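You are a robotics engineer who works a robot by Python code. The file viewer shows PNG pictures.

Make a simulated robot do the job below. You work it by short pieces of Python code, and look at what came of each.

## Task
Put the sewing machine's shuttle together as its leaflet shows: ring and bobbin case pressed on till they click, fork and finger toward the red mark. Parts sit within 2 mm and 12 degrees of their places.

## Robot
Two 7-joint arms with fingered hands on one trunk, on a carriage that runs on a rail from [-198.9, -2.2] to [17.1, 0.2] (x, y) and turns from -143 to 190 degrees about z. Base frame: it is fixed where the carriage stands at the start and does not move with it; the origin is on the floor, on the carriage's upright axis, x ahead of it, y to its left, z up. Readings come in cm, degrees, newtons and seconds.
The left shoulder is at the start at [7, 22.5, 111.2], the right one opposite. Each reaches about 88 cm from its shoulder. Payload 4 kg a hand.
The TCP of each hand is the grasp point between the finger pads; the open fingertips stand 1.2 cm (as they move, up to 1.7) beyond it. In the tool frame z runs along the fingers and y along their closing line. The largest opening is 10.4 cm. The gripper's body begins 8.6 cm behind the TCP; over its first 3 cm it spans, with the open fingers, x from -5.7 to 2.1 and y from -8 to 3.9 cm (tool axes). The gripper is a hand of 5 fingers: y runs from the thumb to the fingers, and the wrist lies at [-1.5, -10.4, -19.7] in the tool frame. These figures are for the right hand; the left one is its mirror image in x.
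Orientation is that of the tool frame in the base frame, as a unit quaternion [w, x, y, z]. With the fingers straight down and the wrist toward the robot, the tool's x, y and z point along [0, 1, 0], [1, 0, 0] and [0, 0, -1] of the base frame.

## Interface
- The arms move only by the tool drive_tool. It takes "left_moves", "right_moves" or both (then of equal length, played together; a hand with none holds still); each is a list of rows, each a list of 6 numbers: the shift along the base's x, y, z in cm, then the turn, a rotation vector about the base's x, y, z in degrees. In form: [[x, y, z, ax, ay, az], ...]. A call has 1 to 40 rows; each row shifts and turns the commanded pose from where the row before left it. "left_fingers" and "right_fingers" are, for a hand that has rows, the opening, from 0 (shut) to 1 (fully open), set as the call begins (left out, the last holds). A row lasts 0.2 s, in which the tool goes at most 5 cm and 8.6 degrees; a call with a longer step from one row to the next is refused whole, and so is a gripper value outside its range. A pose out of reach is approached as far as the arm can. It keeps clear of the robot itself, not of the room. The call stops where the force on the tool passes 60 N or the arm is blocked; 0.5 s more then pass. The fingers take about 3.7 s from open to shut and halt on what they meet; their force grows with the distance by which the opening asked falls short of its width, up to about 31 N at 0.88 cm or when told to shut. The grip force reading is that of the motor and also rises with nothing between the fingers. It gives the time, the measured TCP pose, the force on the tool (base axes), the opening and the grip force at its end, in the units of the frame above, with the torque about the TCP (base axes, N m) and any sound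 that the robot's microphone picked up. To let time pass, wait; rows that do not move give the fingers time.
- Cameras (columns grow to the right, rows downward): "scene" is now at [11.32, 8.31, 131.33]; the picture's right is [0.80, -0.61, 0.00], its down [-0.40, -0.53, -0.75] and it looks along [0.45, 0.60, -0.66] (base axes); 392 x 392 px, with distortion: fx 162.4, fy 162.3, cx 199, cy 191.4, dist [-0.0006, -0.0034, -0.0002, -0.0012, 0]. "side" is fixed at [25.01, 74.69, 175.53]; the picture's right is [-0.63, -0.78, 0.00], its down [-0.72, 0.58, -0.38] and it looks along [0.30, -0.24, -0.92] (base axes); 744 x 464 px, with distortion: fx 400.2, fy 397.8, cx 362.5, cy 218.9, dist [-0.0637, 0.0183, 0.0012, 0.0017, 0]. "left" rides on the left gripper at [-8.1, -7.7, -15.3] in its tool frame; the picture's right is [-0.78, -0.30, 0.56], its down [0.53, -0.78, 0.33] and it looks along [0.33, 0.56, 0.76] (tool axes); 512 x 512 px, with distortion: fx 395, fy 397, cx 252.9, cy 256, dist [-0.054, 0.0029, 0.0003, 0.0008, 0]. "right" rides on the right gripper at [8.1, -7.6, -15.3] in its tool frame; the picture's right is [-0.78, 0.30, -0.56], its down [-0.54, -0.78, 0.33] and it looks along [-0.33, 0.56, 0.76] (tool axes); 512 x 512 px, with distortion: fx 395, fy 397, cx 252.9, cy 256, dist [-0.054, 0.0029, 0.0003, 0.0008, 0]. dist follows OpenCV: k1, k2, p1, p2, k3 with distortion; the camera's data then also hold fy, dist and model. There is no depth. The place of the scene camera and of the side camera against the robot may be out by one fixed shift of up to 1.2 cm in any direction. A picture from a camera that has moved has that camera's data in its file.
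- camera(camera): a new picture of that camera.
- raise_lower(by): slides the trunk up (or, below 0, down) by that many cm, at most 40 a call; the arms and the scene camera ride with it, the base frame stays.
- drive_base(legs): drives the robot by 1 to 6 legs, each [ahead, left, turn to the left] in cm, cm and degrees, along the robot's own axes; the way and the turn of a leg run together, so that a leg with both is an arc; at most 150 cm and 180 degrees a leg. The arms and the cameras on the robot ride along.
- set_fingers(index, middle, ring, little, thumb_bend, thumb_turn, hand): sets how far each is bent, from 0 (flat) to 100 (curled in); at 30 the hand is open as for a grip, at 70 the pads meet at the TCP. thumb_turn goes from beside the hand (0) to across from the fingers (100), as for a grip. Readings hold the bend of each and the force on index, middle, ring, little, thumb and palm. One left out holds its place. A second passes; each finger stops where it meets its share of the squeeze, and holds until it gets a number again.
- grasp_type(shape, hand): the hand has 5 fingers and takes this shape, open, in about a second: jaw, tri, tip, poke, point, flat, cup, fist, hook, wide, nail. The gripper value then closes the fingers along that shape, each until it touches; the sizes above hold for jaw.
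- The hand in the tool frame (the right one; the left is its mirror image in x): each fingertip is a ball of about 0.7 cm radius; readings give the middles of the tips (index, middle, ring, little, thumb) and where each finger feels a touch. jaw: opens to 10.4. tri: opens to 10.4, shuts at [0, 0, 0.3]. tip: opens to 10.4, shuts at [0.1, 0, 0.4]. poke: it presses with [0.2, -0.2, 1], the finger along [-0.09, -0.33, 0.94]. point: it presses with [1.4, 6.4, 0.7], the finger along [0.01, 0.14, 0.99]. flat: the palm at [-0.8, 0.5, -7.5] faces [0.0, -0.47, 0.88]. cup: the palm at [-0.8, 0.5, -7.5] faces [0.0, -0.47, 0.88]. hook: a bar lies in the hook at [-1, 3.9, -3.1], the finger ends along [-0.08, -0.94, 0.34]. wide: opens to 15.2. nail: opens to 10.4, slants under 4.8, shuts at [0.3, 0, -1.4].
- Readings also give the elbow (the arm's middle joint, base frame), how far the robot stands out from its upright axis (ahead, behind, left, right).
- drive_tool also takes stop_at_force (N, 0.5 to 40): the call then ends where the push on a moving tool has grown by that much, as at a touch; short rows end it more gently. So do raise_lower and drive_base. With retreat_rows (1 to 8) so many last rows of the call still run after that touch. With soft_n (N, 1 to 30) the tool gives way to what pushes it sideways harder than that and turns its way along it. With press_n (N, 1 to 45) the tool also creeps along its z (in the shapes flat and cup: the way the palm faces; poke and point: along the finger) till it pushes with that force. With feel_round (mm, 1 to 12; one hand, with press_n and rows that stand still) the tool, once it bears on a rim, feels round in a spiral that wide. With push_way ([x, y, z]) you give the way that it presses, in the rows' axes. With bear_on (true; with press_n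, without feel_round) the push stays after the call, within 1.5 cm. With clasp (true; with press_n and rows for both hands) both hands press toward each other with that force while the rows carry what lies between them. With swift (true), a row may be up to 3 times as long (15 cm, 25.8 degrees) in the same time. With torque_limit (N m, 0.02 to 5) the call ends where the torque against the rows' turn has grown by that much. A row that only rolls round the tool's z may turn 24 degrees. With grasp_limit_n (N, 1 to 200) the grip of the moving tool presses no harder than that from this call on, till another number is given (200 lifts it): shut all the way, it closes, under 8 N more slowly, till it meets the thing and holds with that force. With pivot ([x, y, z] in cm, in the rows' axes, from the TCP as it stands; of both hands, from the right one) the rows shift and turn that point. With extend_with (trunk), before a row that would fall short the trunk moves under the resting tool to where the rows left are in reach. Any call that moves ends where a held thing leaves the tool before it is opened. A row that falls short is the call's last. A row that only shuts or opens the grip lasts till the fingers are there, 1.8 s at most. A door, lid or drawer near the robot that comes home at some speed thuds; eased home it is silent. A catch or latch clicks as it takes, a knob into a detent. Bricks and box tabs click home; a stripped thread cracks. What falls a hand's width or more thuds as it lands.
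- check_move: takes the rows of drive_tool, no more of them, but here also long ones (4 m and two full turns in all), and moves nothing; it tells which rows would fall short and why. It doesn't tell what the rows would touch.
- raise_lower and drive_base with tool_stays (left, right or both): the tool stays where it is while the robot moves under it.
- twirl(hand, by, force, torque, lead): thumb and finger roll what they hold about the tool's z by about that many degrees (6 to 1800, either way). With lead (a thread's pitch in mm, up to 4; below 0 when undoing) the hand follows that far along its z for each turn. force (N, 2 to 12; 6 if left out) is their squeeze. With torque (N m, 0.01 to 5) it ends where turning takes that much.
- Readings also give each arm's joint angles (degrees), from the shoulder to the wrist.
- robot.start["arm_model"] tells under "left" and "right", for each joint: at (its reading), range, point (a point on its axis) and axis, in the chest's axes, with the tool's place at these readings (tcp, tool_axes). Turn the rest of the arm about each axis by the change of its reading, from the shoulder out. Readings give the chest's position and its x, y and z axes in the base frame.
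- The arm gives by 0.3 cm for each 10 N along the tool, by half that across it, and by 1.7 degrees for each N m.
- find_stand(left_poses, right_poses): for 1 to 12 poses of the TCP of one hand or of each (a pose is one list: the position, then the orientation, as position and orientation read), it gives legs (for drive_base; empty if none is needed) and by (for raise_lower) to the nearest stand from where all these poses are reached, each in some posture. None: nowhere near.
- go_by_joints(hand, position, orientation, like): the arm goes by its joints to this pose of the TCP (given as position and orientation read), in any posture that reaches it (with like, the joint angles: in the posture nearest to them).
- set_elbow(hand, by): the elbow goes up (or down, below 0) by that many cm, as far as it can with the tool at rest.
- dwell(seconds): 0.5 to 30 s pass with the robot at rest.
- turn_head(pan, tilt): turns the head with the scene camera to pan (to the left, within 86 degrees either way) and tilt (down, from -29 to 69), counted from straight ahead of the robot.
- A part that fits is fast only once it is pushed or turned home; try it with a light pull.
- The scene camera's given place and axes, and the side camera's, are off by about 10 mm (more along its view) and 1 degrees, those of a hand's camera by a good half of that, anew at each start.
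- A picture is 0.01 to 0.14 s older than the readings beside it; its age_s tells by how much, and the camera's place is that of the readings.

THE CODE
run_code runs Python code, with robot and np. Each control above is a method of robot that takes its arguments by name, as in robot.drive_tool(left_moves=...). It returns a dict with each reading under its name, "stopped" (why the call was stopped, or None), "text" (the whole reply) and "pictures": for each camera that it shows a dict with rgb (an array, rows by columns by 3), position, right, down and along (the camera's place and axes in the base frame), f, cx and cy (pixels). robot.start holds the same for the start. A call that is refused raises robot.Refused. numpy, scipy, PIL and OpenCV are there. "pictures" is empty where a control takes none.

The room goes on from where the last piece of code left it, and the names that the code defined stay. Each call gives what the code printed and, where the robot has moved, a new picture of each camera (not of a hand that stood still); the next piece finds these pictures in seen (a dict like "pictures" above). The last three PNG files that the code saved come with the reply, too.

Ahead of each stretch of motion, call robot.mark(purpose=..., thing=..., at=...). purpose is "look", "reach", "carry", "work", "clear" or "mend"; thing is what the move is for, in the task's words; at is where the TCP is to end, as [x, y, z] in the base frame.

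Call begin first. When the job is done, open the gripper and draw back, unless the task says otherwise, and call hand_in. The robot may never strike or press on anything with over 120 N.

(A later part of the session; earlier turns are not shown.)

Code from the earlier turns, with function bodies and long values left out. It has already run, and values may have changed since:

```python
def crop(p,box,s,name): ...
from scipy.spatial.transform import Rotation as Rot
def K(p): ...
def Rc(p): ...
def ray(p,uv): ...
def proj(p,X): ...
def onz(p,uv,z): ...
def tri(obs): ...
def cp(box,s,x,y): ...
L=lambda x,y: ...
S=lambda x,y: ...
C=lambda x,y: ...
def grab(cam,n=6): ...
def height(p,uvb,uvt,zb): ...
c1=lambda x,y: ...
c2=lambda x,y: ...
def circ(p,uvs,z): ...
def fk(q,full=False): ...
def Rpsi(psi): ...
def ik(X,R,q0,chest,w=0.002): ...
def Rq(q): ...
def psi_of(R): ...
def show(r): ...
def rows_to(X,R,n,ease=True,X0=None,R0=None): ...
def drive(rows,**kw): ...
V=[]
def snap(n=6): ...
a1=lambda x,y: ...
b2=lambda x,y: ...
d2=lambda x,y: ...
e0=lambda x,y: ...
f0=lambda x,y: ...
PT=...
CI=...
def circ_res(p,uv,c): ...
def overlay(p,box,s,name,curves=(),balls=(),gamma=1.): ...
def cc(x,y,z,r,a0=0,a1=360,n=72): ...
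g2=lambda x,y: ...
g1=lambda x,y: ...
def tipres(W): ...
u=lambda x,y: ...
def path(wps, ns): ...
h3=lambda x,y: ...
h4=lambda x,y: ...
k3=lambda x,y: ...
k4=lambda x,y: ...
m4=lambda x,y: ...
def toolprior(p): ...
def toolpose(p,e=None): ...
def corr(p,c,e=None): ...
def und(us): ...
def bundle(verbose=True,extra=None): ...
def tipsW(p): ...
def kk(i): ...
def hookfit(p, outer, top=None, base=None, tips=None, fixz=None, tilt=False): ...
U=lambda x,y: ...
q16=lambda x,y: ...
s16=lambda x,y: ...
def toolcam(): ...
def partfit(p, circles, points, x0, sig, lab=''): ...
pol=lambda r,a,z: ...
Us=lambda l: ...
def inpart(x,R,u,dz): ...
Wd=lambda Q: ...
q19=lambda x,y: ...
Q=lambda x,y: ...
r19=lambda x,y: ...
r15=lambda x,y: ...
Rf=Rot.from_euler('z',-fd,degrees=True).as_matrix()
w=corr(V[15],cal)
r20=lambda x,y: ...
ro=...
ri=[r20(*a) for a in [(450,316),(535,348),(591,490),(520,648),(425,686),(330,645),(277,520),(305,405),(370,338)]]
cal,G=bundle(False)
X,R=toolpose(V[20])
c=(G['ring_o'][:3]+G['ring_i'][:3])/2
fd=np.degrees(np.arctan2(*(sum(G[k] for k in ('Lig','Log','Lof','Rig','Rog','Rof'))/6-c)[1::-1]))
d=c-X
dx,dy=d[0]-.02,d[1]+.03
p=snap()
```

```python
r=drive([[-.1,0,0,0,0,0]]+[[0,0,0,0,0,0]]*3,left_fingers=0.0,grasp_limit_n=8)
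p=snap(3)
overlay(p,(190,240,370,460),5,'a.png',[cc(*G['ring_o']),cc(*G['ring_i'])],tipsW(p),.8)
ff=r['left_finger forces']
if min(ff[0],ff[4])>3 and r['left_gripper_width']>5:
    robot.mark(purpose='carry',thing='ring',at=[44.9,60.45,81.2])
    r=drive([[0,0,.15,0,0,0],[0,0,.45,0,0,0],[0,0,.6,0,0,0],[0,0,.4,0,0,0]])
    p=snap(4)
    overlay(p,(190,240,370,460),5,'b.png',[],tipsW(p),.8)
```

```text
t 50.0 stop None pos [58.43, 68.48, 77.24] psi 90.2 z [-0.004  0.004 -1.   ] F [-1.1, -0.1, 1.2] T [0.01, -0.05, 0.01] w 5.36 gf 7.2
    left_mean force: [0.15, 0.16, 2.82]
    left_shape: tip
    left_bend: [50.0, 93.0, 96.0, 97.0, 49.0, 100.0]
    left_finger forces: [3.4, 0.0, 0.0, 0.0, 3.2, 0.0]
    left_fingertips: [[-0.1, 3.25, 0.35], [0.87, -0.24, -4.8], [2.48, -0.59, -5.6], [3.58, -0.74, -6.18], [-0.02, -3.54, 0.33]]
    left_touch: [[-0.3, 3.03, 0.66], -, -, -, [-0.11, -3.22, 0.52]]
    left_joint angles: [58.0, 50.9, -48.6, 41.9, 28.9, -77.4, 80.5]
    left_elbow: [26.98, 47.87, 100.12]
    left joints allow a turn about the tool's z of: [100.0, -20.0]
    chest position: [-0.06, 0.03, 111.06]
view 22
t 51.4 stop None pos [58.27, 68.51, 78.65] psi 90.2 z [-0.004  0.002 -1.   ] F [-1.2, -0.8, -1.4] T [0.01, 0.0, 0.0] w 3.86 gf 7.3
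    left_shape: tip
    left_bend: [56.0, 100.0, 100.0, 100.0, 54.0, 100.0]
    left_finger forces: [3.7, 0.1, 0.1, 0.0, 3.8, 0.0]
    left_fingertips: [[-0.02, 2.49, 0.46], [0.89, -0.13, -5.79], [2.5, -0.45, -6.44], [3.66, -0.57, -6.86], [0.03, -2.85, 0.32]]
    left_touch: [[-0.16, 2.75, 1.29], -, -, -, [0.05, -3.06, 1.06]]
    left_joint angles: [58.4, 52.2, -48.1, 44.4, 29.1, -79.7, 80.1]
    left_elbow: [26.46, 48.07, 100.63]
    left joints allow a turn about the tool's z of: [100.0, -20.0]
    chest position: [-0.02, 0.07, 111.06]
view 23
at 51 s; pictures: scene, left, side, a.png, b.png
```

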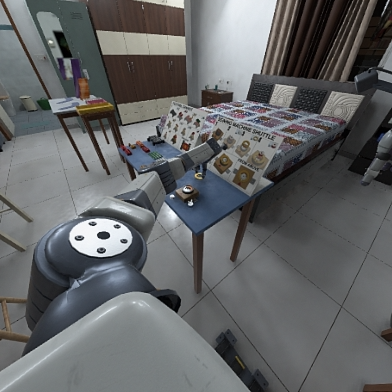

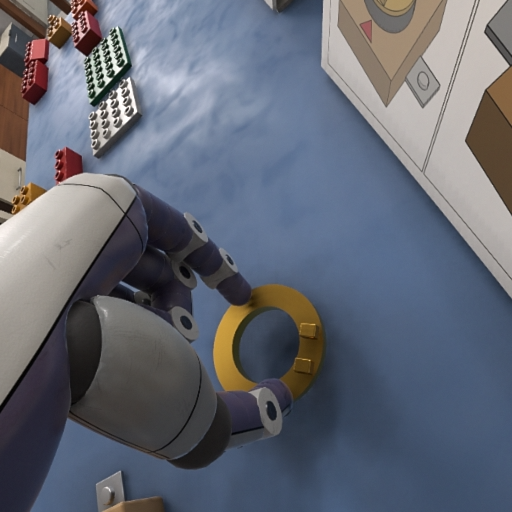

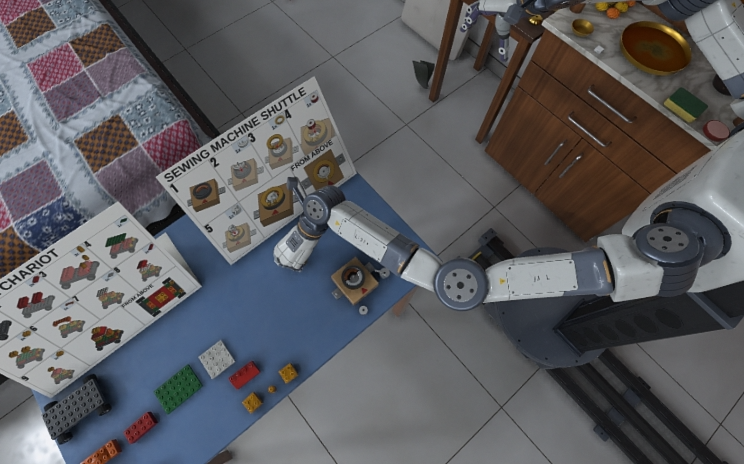

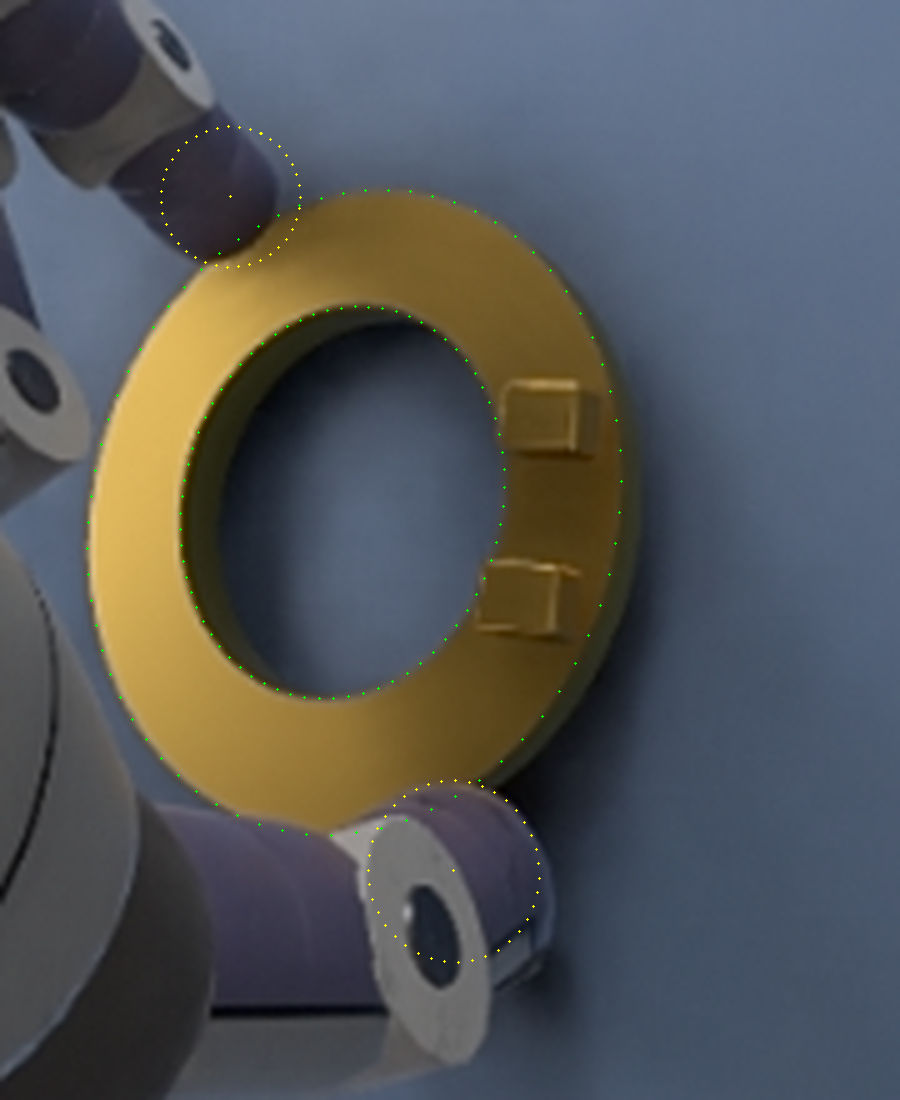

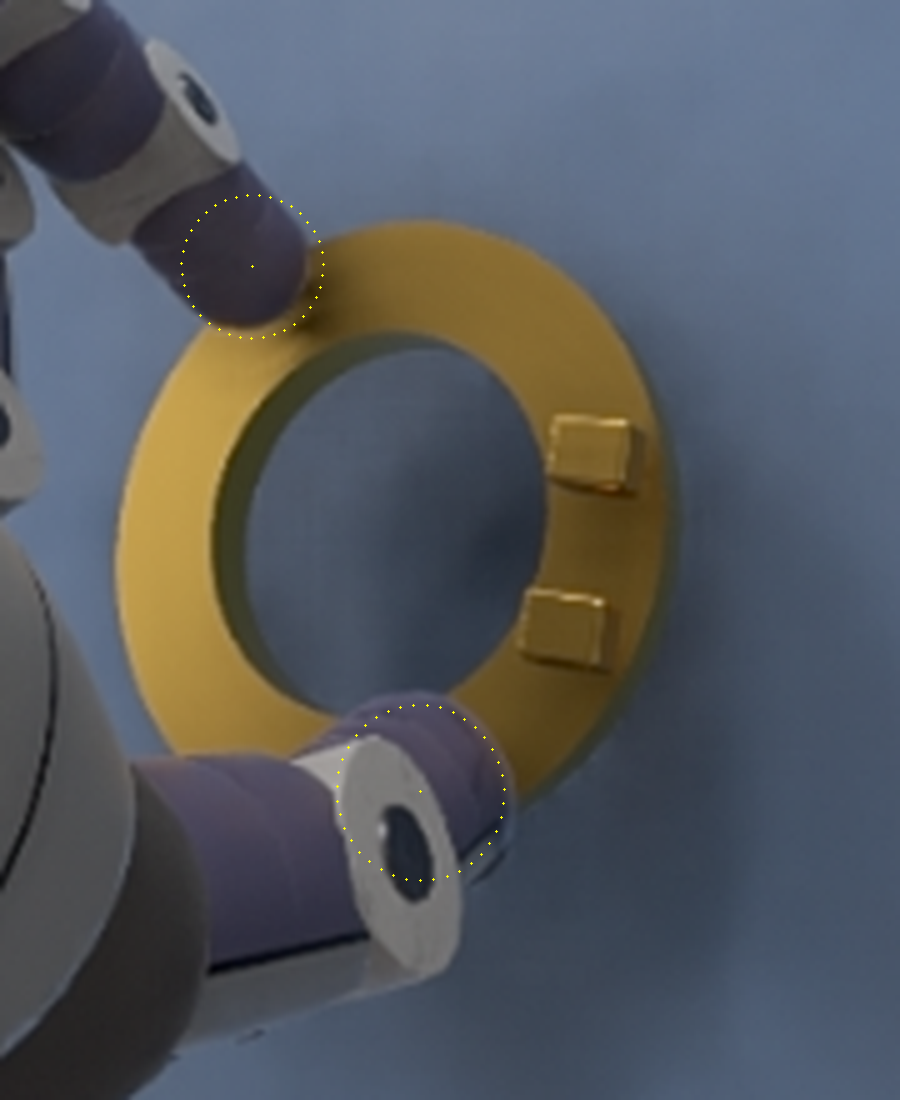

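```python
W5=lambda l:[cp((190,240),5,*a) for a in l]
Ro,Ri=2.93,1.788
Rf=Rot.from_euler('z',-fd,degrees=True).as_matrix()
LUG={k:(Rf@(G[k]-c))*[1,-1,-1] for k in ('Lig','Log','Lof','Rig','Rog','Rof','Rif')};print(LUG)
def ringfit(p,o,i,lug,z0=1.1,sz=.1,st_=9):
    return partfit(p,[(Ro,0,o),(Ri,0,i)],[(LUG[k],u) for k,u in lug.items()],[0,-.1,z0,211,0,0],[9,9,sz,99,st_,st_],'ring')
x23,R23=ringfit(V[23],W5([(420,219),(550,262),(635,370),(666,500),(640,650),(575,755),(150,715),(115,570),(145,425),(190,345)]),W5([(400,331),(490,365),(547,490),(490,662),(290,700),(230,632),(210,540),(240,420),(320,350)]),dict(zip(('Lig','Log','Lof','Rig','Rog','Rof','Rif'),W5([(548,484),(624,490),(628,418),(526,587),(604,595),(597,666),(517,658)]))))
r=drive(path([([55.3,66.3,80.0],42)],[9]))
p=snap(4)
X,R=toolpose(p);Wr=lambda Q,x=x23,Rp=R23:X+(x[:3]+np.array(Q)@Rp.T)@R.T
overlay(p,(190,240,370,460),5,'b.png',[Wr(cc(0,0,0,Ro)),Wr(cc(0,0,0,Ri)),Wr(list(LUG.values()))],tipsW(p),.8)
```

```text
{'Lig': array([ 1.972, -0.439, -0.458]), 'Log': array([ 2.664, -0.455, -0.4  ]), 'Lof': array([ 2.638, -1.057, -0.398]), 'Rig': array([ 1.934,  0.466, -0.467]), 'Rog': array([ 2.626,  0.453, -0.431]), 'Rof': array([ 2.642,  1.032, -0.428]), 'Rif': array([ 1.945,  1.063, -0.497])}
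ring in tool [ -0.052  -0.226   0.97  212.768  -0.683   3.329] sd [0.021 0.022 0.044 0.241 0.383 0.38 ] rms 0.98
max step 0.6625877687728888 8.00517385701118
t 53.6 stop None pos [55.41, 66.37, 80.02] psi 41.8 z [ 0.  0. -1.] F [0.7, -0.3, -1.0] T [0.02, -0.02, -0.01] w 3.6 gf 8.2
    left_shape: tip
    left_bend: [56.0, 100.0, 100.0, 100.0, 55.0, 100.0]
    left_finger forces: [6.0, 0.1, 0.0, 0.0, 6.1, 0.1]
    left_fingertips: [[-0.02, 2.49, 0.46], [0.9, -0.16, -5.78], [2.48, -0.49, -6.5], [3.54, -0.65, -6.99], [0.03, -2.85, 0.32]]
    left_touch: [[-0.12, 2.68, 1.17], -, -, -, [0.07, -3.12, 1.21]]
    left_joint angles: [40.0, 73.2, -43.6, 70.9, 53.8, -54.5, 43.8]
    left_elbow: [15.36, 54.79, 103.56]
    left joints allow a turn about the tool's z of: [70.0, -90.0]
    chest position: [-0.02, 0.07, 111.06]
view 24
at 54 s; pictures: scene, left, side, b.png
```

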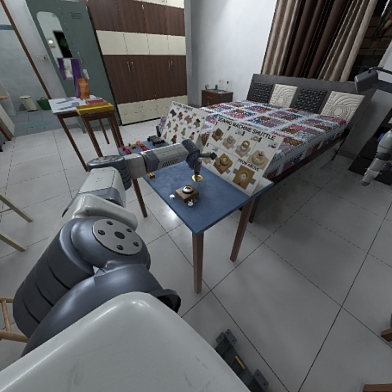

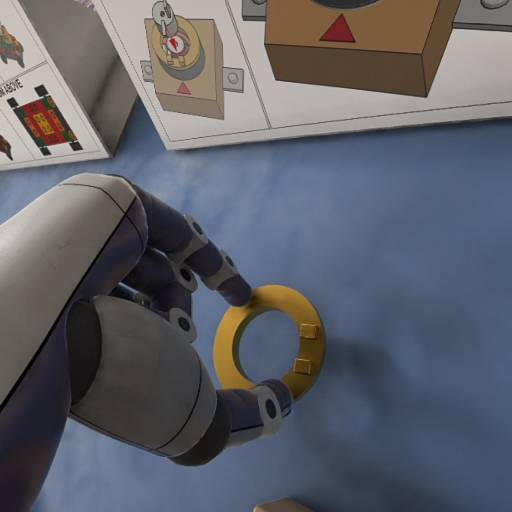

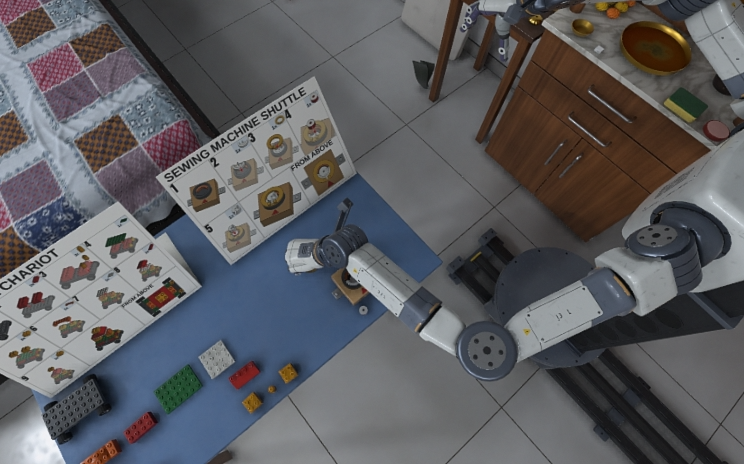

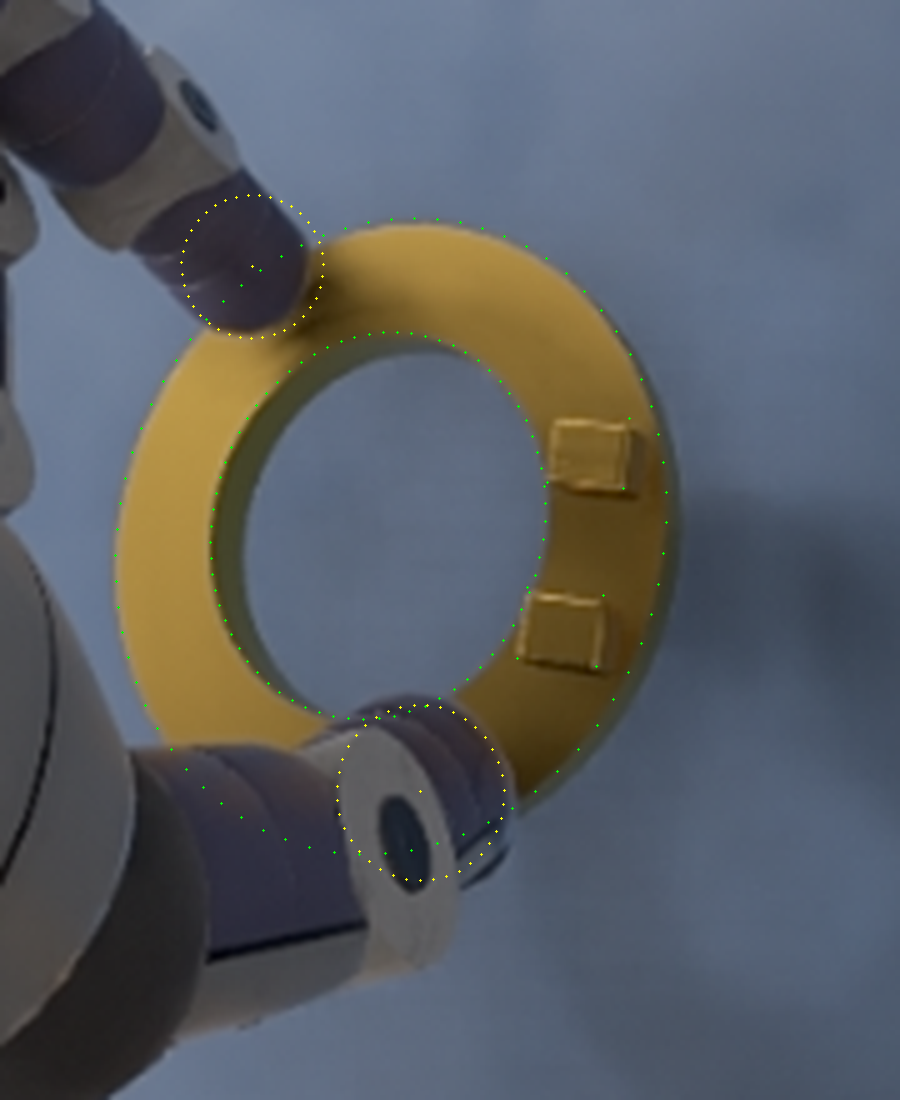

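```python
psi=-56.2
T=np.r_[G['race_o'][:2],82.8]-Rpsi(psi)@np.array([-.02,-.22,0])
rows=path([([52,64.5,83.4],5),([45.6,60.8,83.4],-45),(T,psi)],[6,8,3])
print(robot.check_move(left_moves=rows)['text'])
r=drive(rows)
p=snap()
X,R=toolpose(p);print(X,T)
overlay(p,(190,240,370,460),5,'b.png',[Wr(cc(0,0,0,Ro)),Wr(cc(0,0,0,Ri)),Wr(list(LUG.values())),cc(*G['race_o'])],[],.7)
```

```text
max step 1.146076211168409 8.058587741095725
every row is in reach
left fingertips at the last pose, as now bent (base frame): [[46.3, 58.3, 82.3], [45.6, 61.1, 88.5], [46.8, 62.1, 89.2], [47.6, 62.9, 89.7], [43.4, 62.8, 82.4]]
t 57.4 stop None pos [45.01, 60.39, 82.64] psi -56.5 z [ 0.004 -0.001 -1.   ] F [0.1, -0.2, -0.6] T [0.02, -0.01, 0.02] w 3.6 gf 7.7
    left_shape: tip
    left_bend: [56.0, 100.0, 100.0, 100.0, 55.0, 100.0]
    left_finger forces: [6.1, 0.0, 0.0, 0.0, 6.1, 0.0]
    left_fingertips: [[-0.02, 2.49, 0.46], [0.9, -0.16, -5.78], [2.48, -0.49, -6.5], [3.54, -0.65, -6.99], [0.03, -2.85, 0.32]]
    left_touch: [[-0.18, 2.73, 1.25], -, -, -, [0.18, -3.05, 1.18]]
    left_joint angles: [33.9, 81.2, -38.9, 61.7, 123.2, -77.4, -86.1]
    left_elbow: [11.74, 56.07, 106.93]
    left joints allow a turn about the tool's z of: [90.0, -60.0]
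    chest position: [-0.01, 0.08, 111.12]
view 25
[45.06  60.326 82.622] [45.007 60.274 82.8  ]
at 57 s; pictures: scene, left, side, b.png
```

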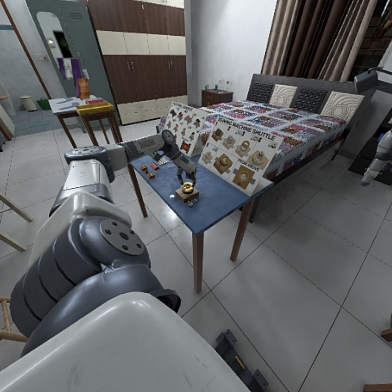

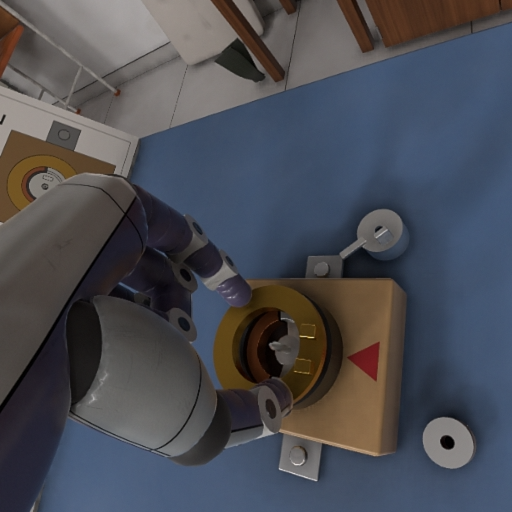

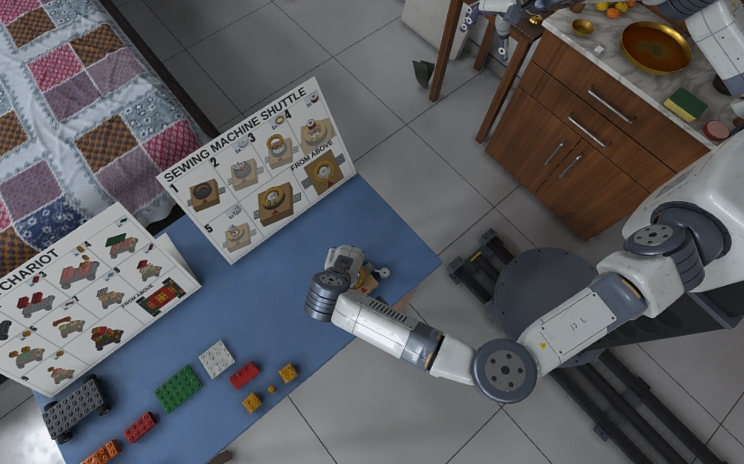

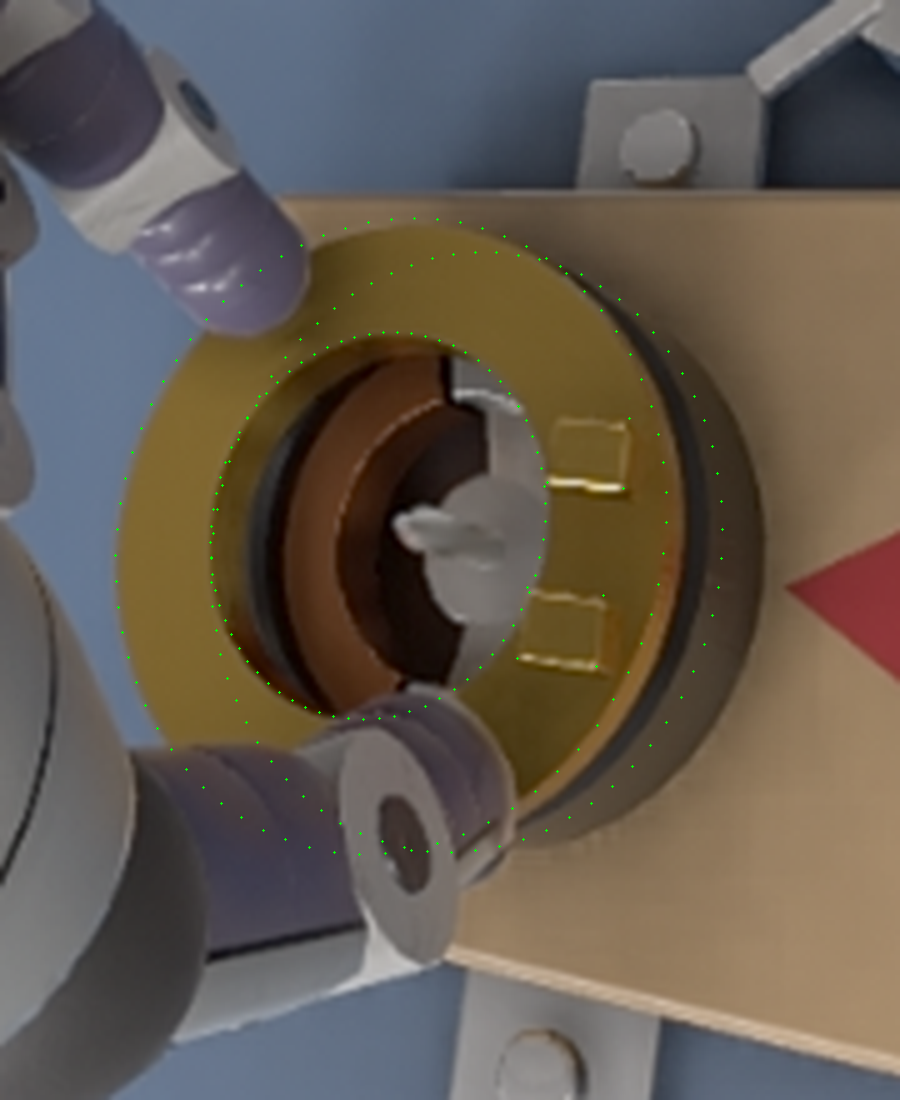

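```python
p=V[25]
overlay(p,(205,270,385,420),7,'a.png',[],[],.65)
overlay(p,(295,195,425,300),9,'b.png',[],[],.75)
overlay(p,(410,405,490,480),12,'c.png',[],[],.75)
```

```text
at 57 s; pictures: a.png, b.png, c.png
```

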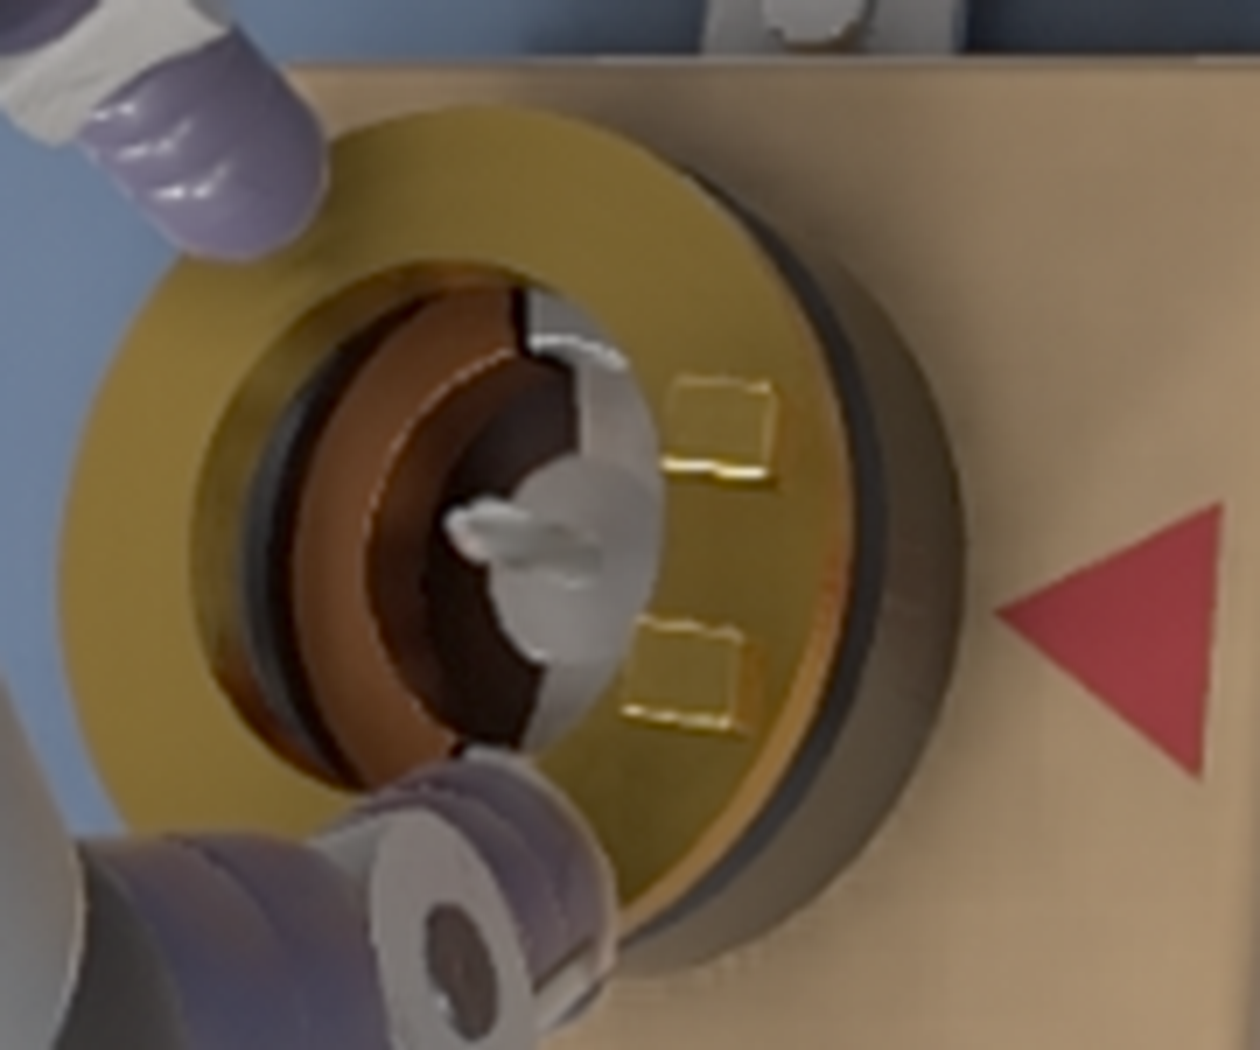

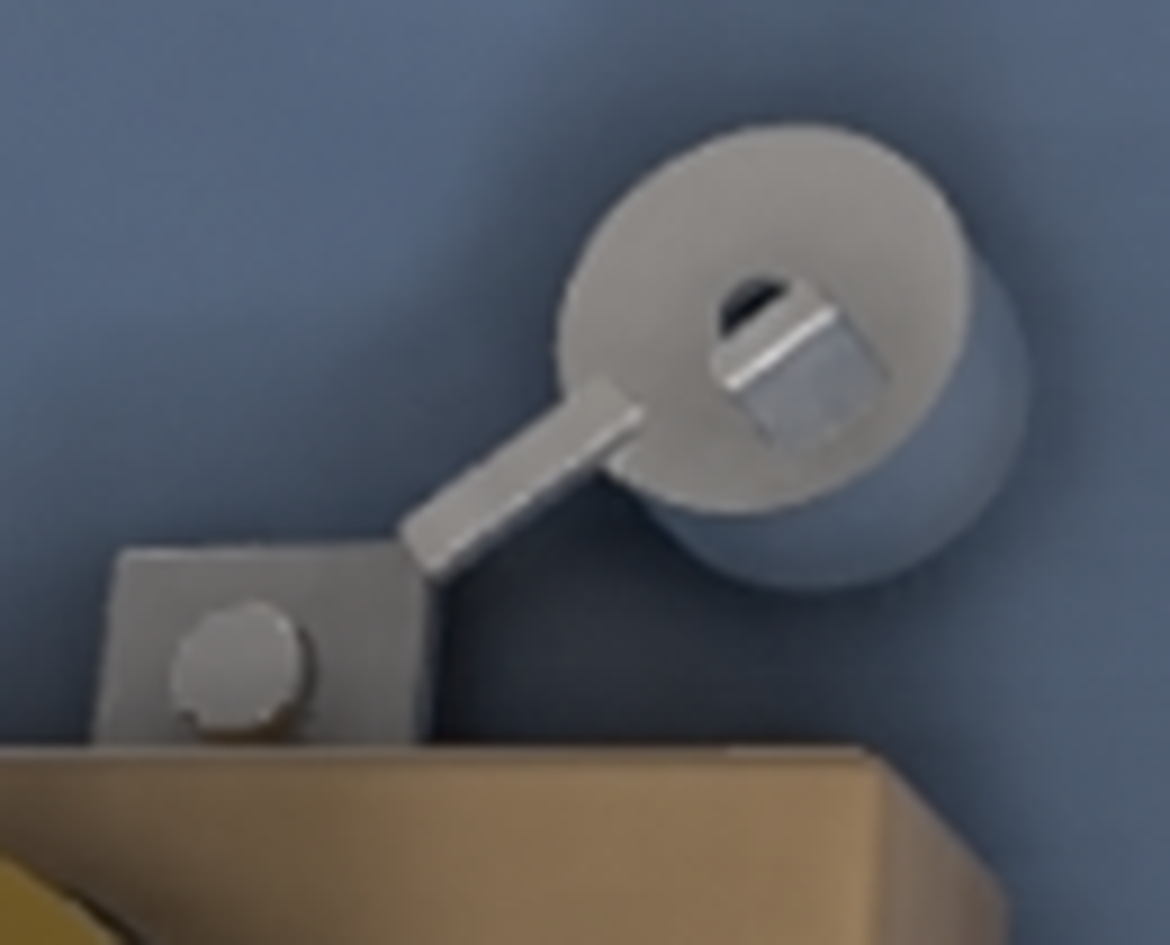

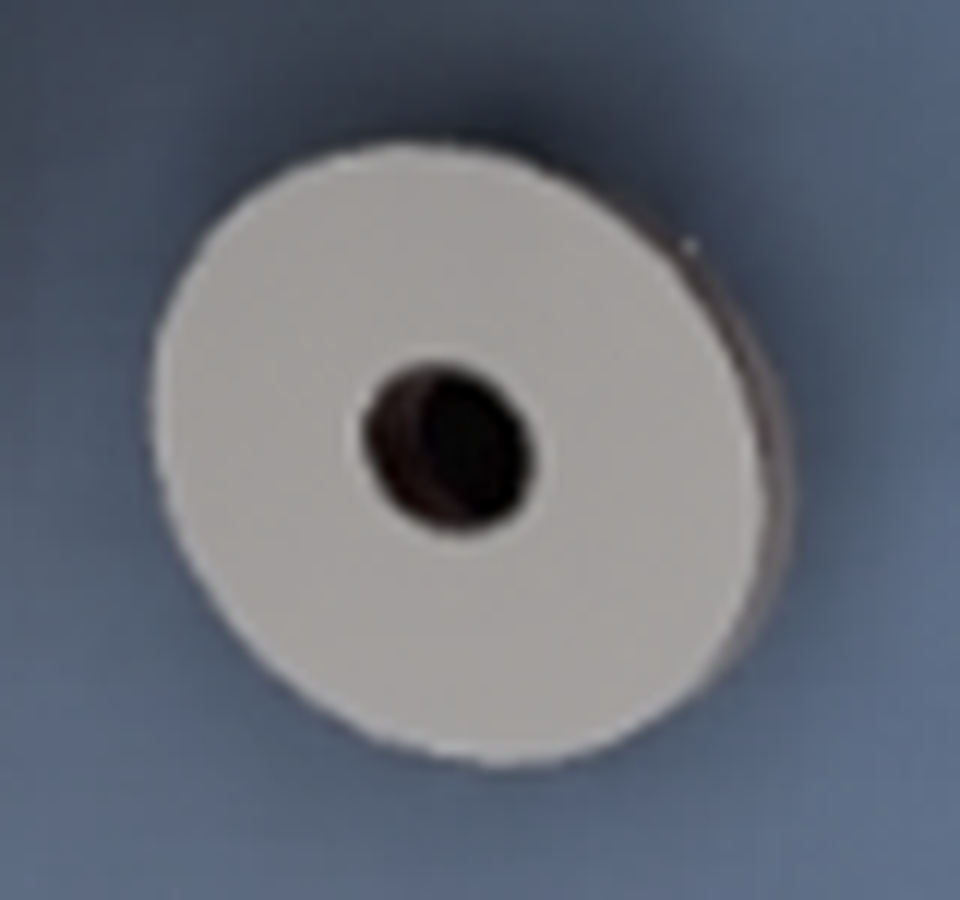

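```python
a25=lambda x,y:(25,cp((205,270),7,x,y)); b25=lambda x,y:(25,cp((295,195),9,x,y)); c25=lambda x,y:(25,cp((410,405),12,x,y))
for k,o in {'tri_tip':[a25(990,612)],'tri_r':[a25(1224,499)],'tri_l':[a25(1200,782)],'tabA':[b25(118,548)],'screw':[b25(238,667)],'finger':[b25(415,553)],'drvA':[a25(513,350)]}.items(): PT[k]+=o
PT['post3']=[q19(650,548),a25(457,523)]
CI['race_o'][1].extend([a25(*a) for a in [(740,195),(820,285),(872,410),(887,540),(860,690),(790,820),(700,912)]])
CI['case_o'][1].extend([b25(*a) for a in [(795,122),(915,168),(972,290),(930,415),(850,485),(740,515),(557,350),(600,225),(690,147)]])
PT['bobhole']=[c25(447,448),b2(121,658),h3(99,738)]
CI['bob_o']=([37.7,63,77.2,1.05],[c25(*a) for a in [(420,142),(600,200),(720,335),(765,520),(705,690),(520,768),(330,715),(195,575),(150,400),(220,222)]]+[b2(*a) for a in [(145,590),(178,630),(150,705),(98,732),(66,690),(95,617)]]+[h3(*a) for a in [(128,665),(160,705),(128,780),(72,811),(43,772),(72,697)]])
# latch and finger of the case
PT['lat1']=[b25(729,392),s16(588,712),a1(553,765)];PT['lat2']=[b25(840,312),s16(705,775),a1(562,825)];PT['lat3']=[b25(806,273),s16(730,735)];PT['lat4']=[b25(704,356),s16(612,668)]
PT['latB2']=[b25(890,375),s16(732,785)]
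PT['fin1']=[b25(397,528),s16(398,394)];PT['fin2']=[b25(433,578),s16(363,443)];PT['fin3']=[b25(645,410),s16(590,570)];PT['fin4']=[b25(605,372),s16(620,519)]
cal,G=bundle(False)
for k in ('race_o','post3','bobhole','bob_o','case_o','casehole','lat1','lat2','lat3','lat4','latB2','fin1','fin2','fin3','fin4'): print(k,G[k])
A7=lambda l:[a25(*a)[1] for a in l]
x25,R25=ringfit(V[25],A7([(490,105),(360,135),(630,140),(130,315),(75,455),(56,590),(85,750),(120,815),(810,620),(740,785),(670,870)]),A7([(455,260),(580,305),(645,405),(664,500),(620,665),(560,740),(300,765),(215,665),(190,540),(230,395),(330,295)]),dict(zip(('Lig','Log','Lof','Rig','Rog','Rof','Rif'),A7([(660,470),(770,476),(774,383),(636,617),(745,630),(732,727),(620,715)]))),1.08,.04)
X,R=toolpose(V[25]);print(V[25]['e'],X)
rc=R.T@(G['race_o'][:3]-X);print('race in tool',rc,'spigot',x25[:3]+.6*R25[:,2])
dW=G['race_o'][:3]-(X+R@(x25[:3]+.6*R25[:,2]));print('shift',dW,'fork dir',np.degrees(np.arctan2(*(R@R25[:,0])[1::-1])),'axis',R@R25[:,2])
```

```text
rms 0.7312506344964683 cal [0.2   0.531 0.577 0.097 0.097 0.395] [0.059 0.054 0.122 0.096 0.1   0.159]
race_o [44.893 60.42  80.353  2.903]
post3 [44.857 60.425 81.052]
bobhole [37.483 63.268 77.315]
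bob_o [37.477 63.274 77.291  1.041]
case_o [41.328 53.286 77.574  1.283]
casehole [41.319 53.279 77.61 ]
lat1 [41.014 54.271 78.791]
lat2 [40.448 53.811 78.762]
lat3 [40.618 53.58  78.824]
lat4 [41.193 54.032 78.765]
latB2 [40.446 53.787 77.753]
fin1 [43.431 54.643 77.742]
fin2 [43.198 54.985 77.727]
fin3 [41.895 53.985 77.858]
fin4 [42.149 53.691 77.811]
ring in tool [ -0.     -0.187   1.095 212.921  -0.497   4.516] sd [0.016 0.015 0.03  0.238 0.363 0.323] rms 1.17
[-0.075  0.01  -0.003 -0.026  0.012  0.182] [44.984 60.335 82.619]
race in tool [-0.033 -0.13   2.265] spigot [ 0.046 -0.184  1.694]
shift [-0.033 -0.09  -0.572] fork dir -179.32091112298596 axis [ 0.07   0.036 -0.997]
at 57 s; pictures: none, as the robot has not moved
```

```python
r=drive([[-.01,-.04,-.15,0,0,.1],[-.01,-.04,-.15,0,0,.1]]+[[0,0,-.1,0,0,0]]*8,stop_at_force=3)
p=snap()
X,R=toolpose(p);print(X)
Wr=lambda Q,x=x25,Rp=R25:X+(x[:3]+np.array(Q)@Rp.T)@R.T
overlay(p,(195,265,375,415),7,'a.png',[Wr(cc(0,0,0,Ro)),Wr(cc(0,0,0,Ri)),Wr(list(LUG.values())),[G[k] for k in ('post3','tri_tip','tri_l','tri_r')]],[],.65)
```

```text
t 60.0 stop stopped in row 10 (left hand): the force on the tool changed by as much as was asked; the commanded pose now lies on the row's line, as far along as the tool got pos [45.0, 60.27, 81.65] psi -56.4 z [ 0.002 -0.001 -1.   ] F [1.5, -0.2, -1.0] T [-0.04, -0.05, 0.0] w 3.59 gf 8.1
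    left_shape: tip
    left_bend: [56.0, 100.0, 100.0, 100.0, 56.0, 100.0]
    left_finger forces: [6.4, 0.0, 0.1, 0.0, 5.7, 0.1]
    left_fingertips: [[-0.02, 2.49, 0.46], [0.9, -0.16, -5.78], [2.48, -0.49, -6.5], [3.54, -0.65, -6.99], [0.08, -2.84, 0.31]]
    left_touch: [[-0.27, 2.66, 1.22], -, -, -, [0.17, -3.07, 1.15]]
    left_joint angles: [33.1, 80.6, -39.0, 61.4, 123.3, -76.6, -86.6]
    left_elbow: [11.84, 56.12, 106.45]
    left joints allow a turn about the tool's z of: [90.0, -60.0]
    chest position: [0.0, 0.07, 111.11]
    heard: snap
    stopped in row 10 (left hand): the force on the tool changed by as much as was asked; the commanded pose now lies on the row's line, as far along as the tool got
view 26
[45.089 60.254 81.713]
at 60 s; pictures: scene, left, side, a.png
```

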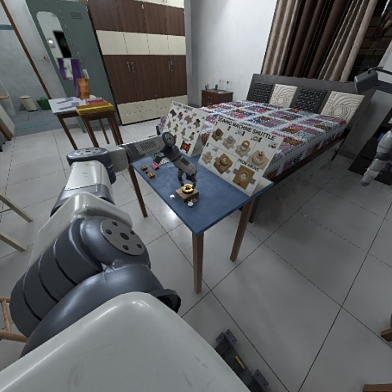

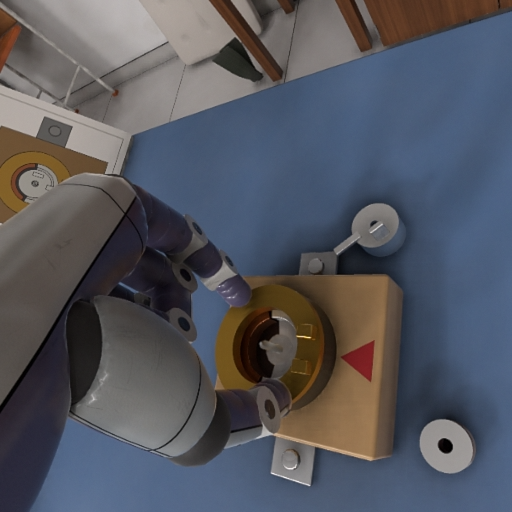

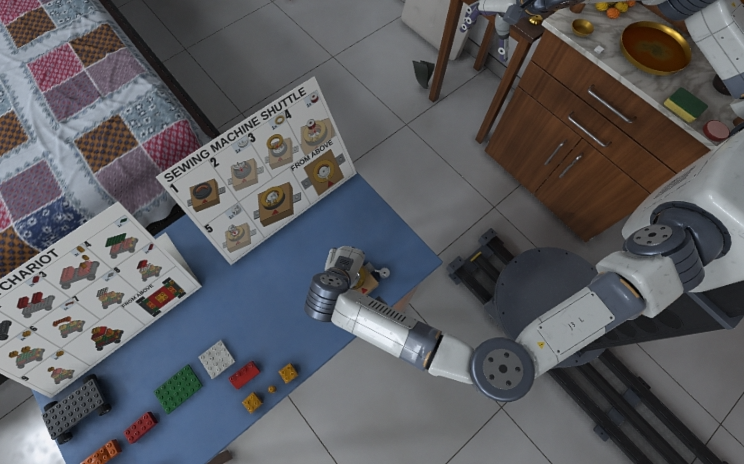

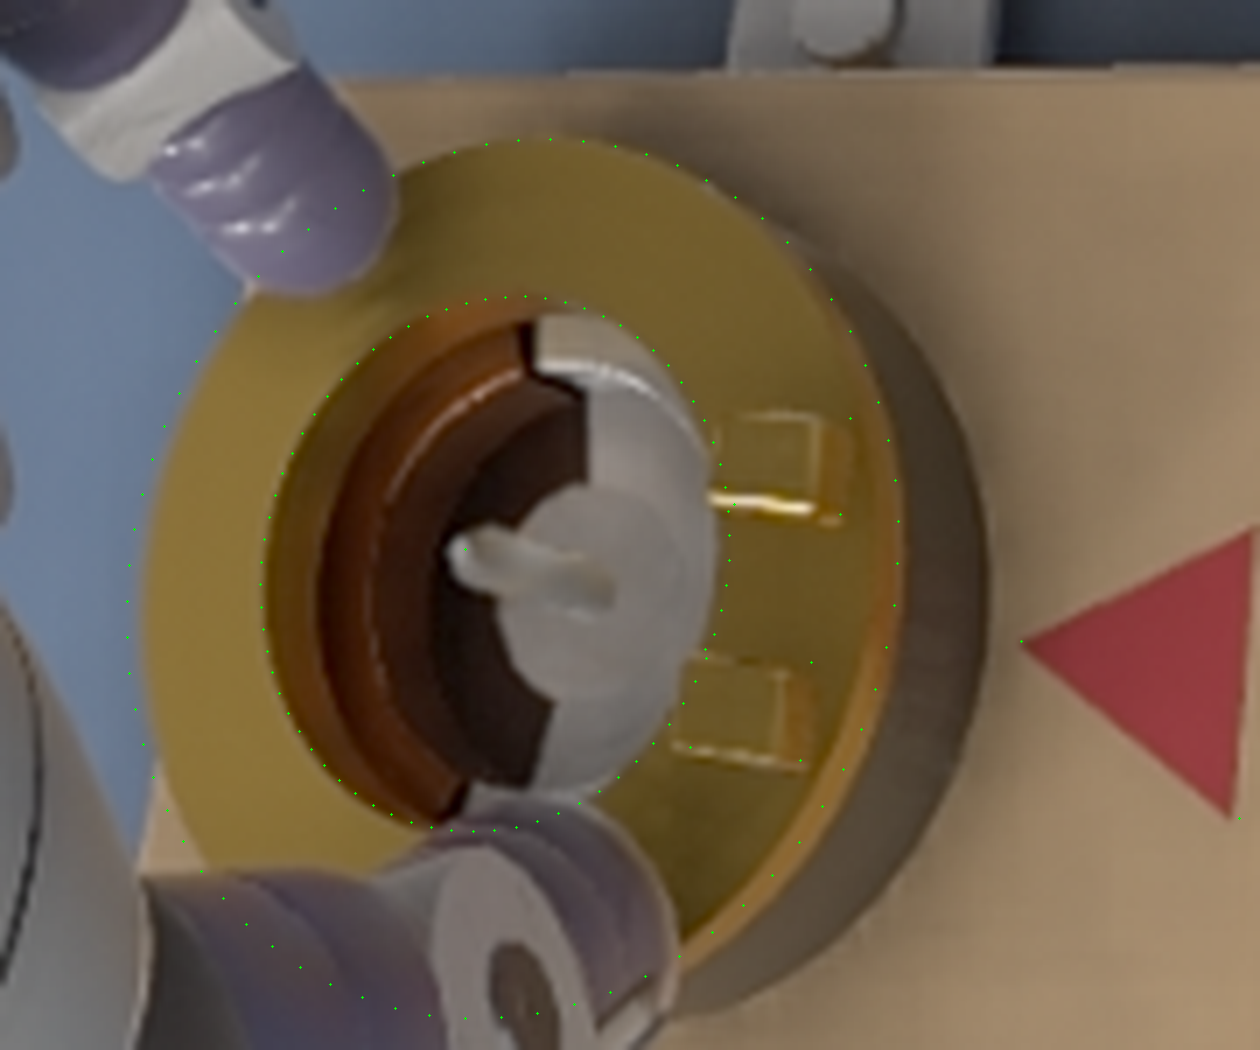

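```python
B7=lambda l:[cp((195,265),7,*a) for a in l]
x26,R26=ringfit(V[26],B7([(540,137),(410,172),(690,172),(205,350),(160,470),(140,610),(160,760),(195,850),(870,630),(815,795),(745,895),(870,420)]),B7([(520,295),(630,340),(692,425),(716,540),(680,690),(625,775),(370,800),(290,715),(264,580),(300,435),(400,328)]),dict(zip(('Lig','Log','Lof','Rig','Rog','Rof','Rif'),B7([(706,503),(812,511),(816,417),(684,652),(786,666),(774,762),(668,748)]))),1.05,.05)
X,R=toolpose(V[26]);print('ring top',X+R@x26[:3],'fork dir',np.degrees(np.arctan2(*(R@R26[:,0])[1::-1])))
robot.mark(purpose='work',thing='ring',at=[45,60.27,81.8])
r=drive([[0,0,.08,0,0,0],[0,0,.08,0,0,0]]+[[0,0,0,0,0,0]]*3)
p=snap(4)
X,R=toolpose(p);print(X)
Wr=lambda Q,x=x26,Rp=R26:X+(x[:3]+np.array(Q)@Rp.T)@R.T
overlay(p,(195,265,375,415),7,'a.png',[Wr(cc(0,0,0,Ro)),Wr(cc(0,0,0,Ri)),Wr(list(LUG.values())),[G[k] for k in ('post3','tri_tip','tri_l','tri_r')]],[],.65)
```

```text
ring in tool [  0.029  -0.199   1.037 212.896  -0.287  -0.326] sd [0.017 0.017 0.034 0.237 0.318 0.29 ] rms 1.16
ring top [45.005 60.434 80.676] fork dir -179.33335621726013
t 61.1 stop stopped in row 5 (left hand): the held thing left the tool; the commanded pose is now the measured one pos [44.85, 60.3, 82.01] psi -56.4 z [ 0.002  0.001 -1.   ] F [1.2, 0.6, -0.6] T [-0.03, -0.01, 0.01] w 2.31 gf 0.2
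    left_mean force: [0.64, 0.03, -0.78]
    left_shape: tip
    left_bend: [66.0, 97.0, 99.0, 100.0, 61.0, 100.0]
    left_finger forces: [0.0, 0.0, 0.1, 0.1, 0.0, 0.1]
    left_fingertips: [[-0.07, 1.45, 0.29], [0.98, -0.43, -5.39], [2.45, -0.7, -6.06], [3.6, -0.76, -6.68], [-0.09, -1.54, 0.24]]
    left_joint angles: [33.1, 81.0, -38.9, 61.9, 123.4, -76.5, -86.3]
    left_elbow: [11.87, 56.05, 106.43]
    left joints allow a turn about the tool's z of: [90.0, -60.0]
    chest position: [-0.01, 0.09, 111.12]
    stopped in row 5 (left hand): the held thing left the tool; the commanded pose is now the measured one
view 27
[44.942 60.182 82.002]
at 62 s; pictures: scene, left, side, a.png
```

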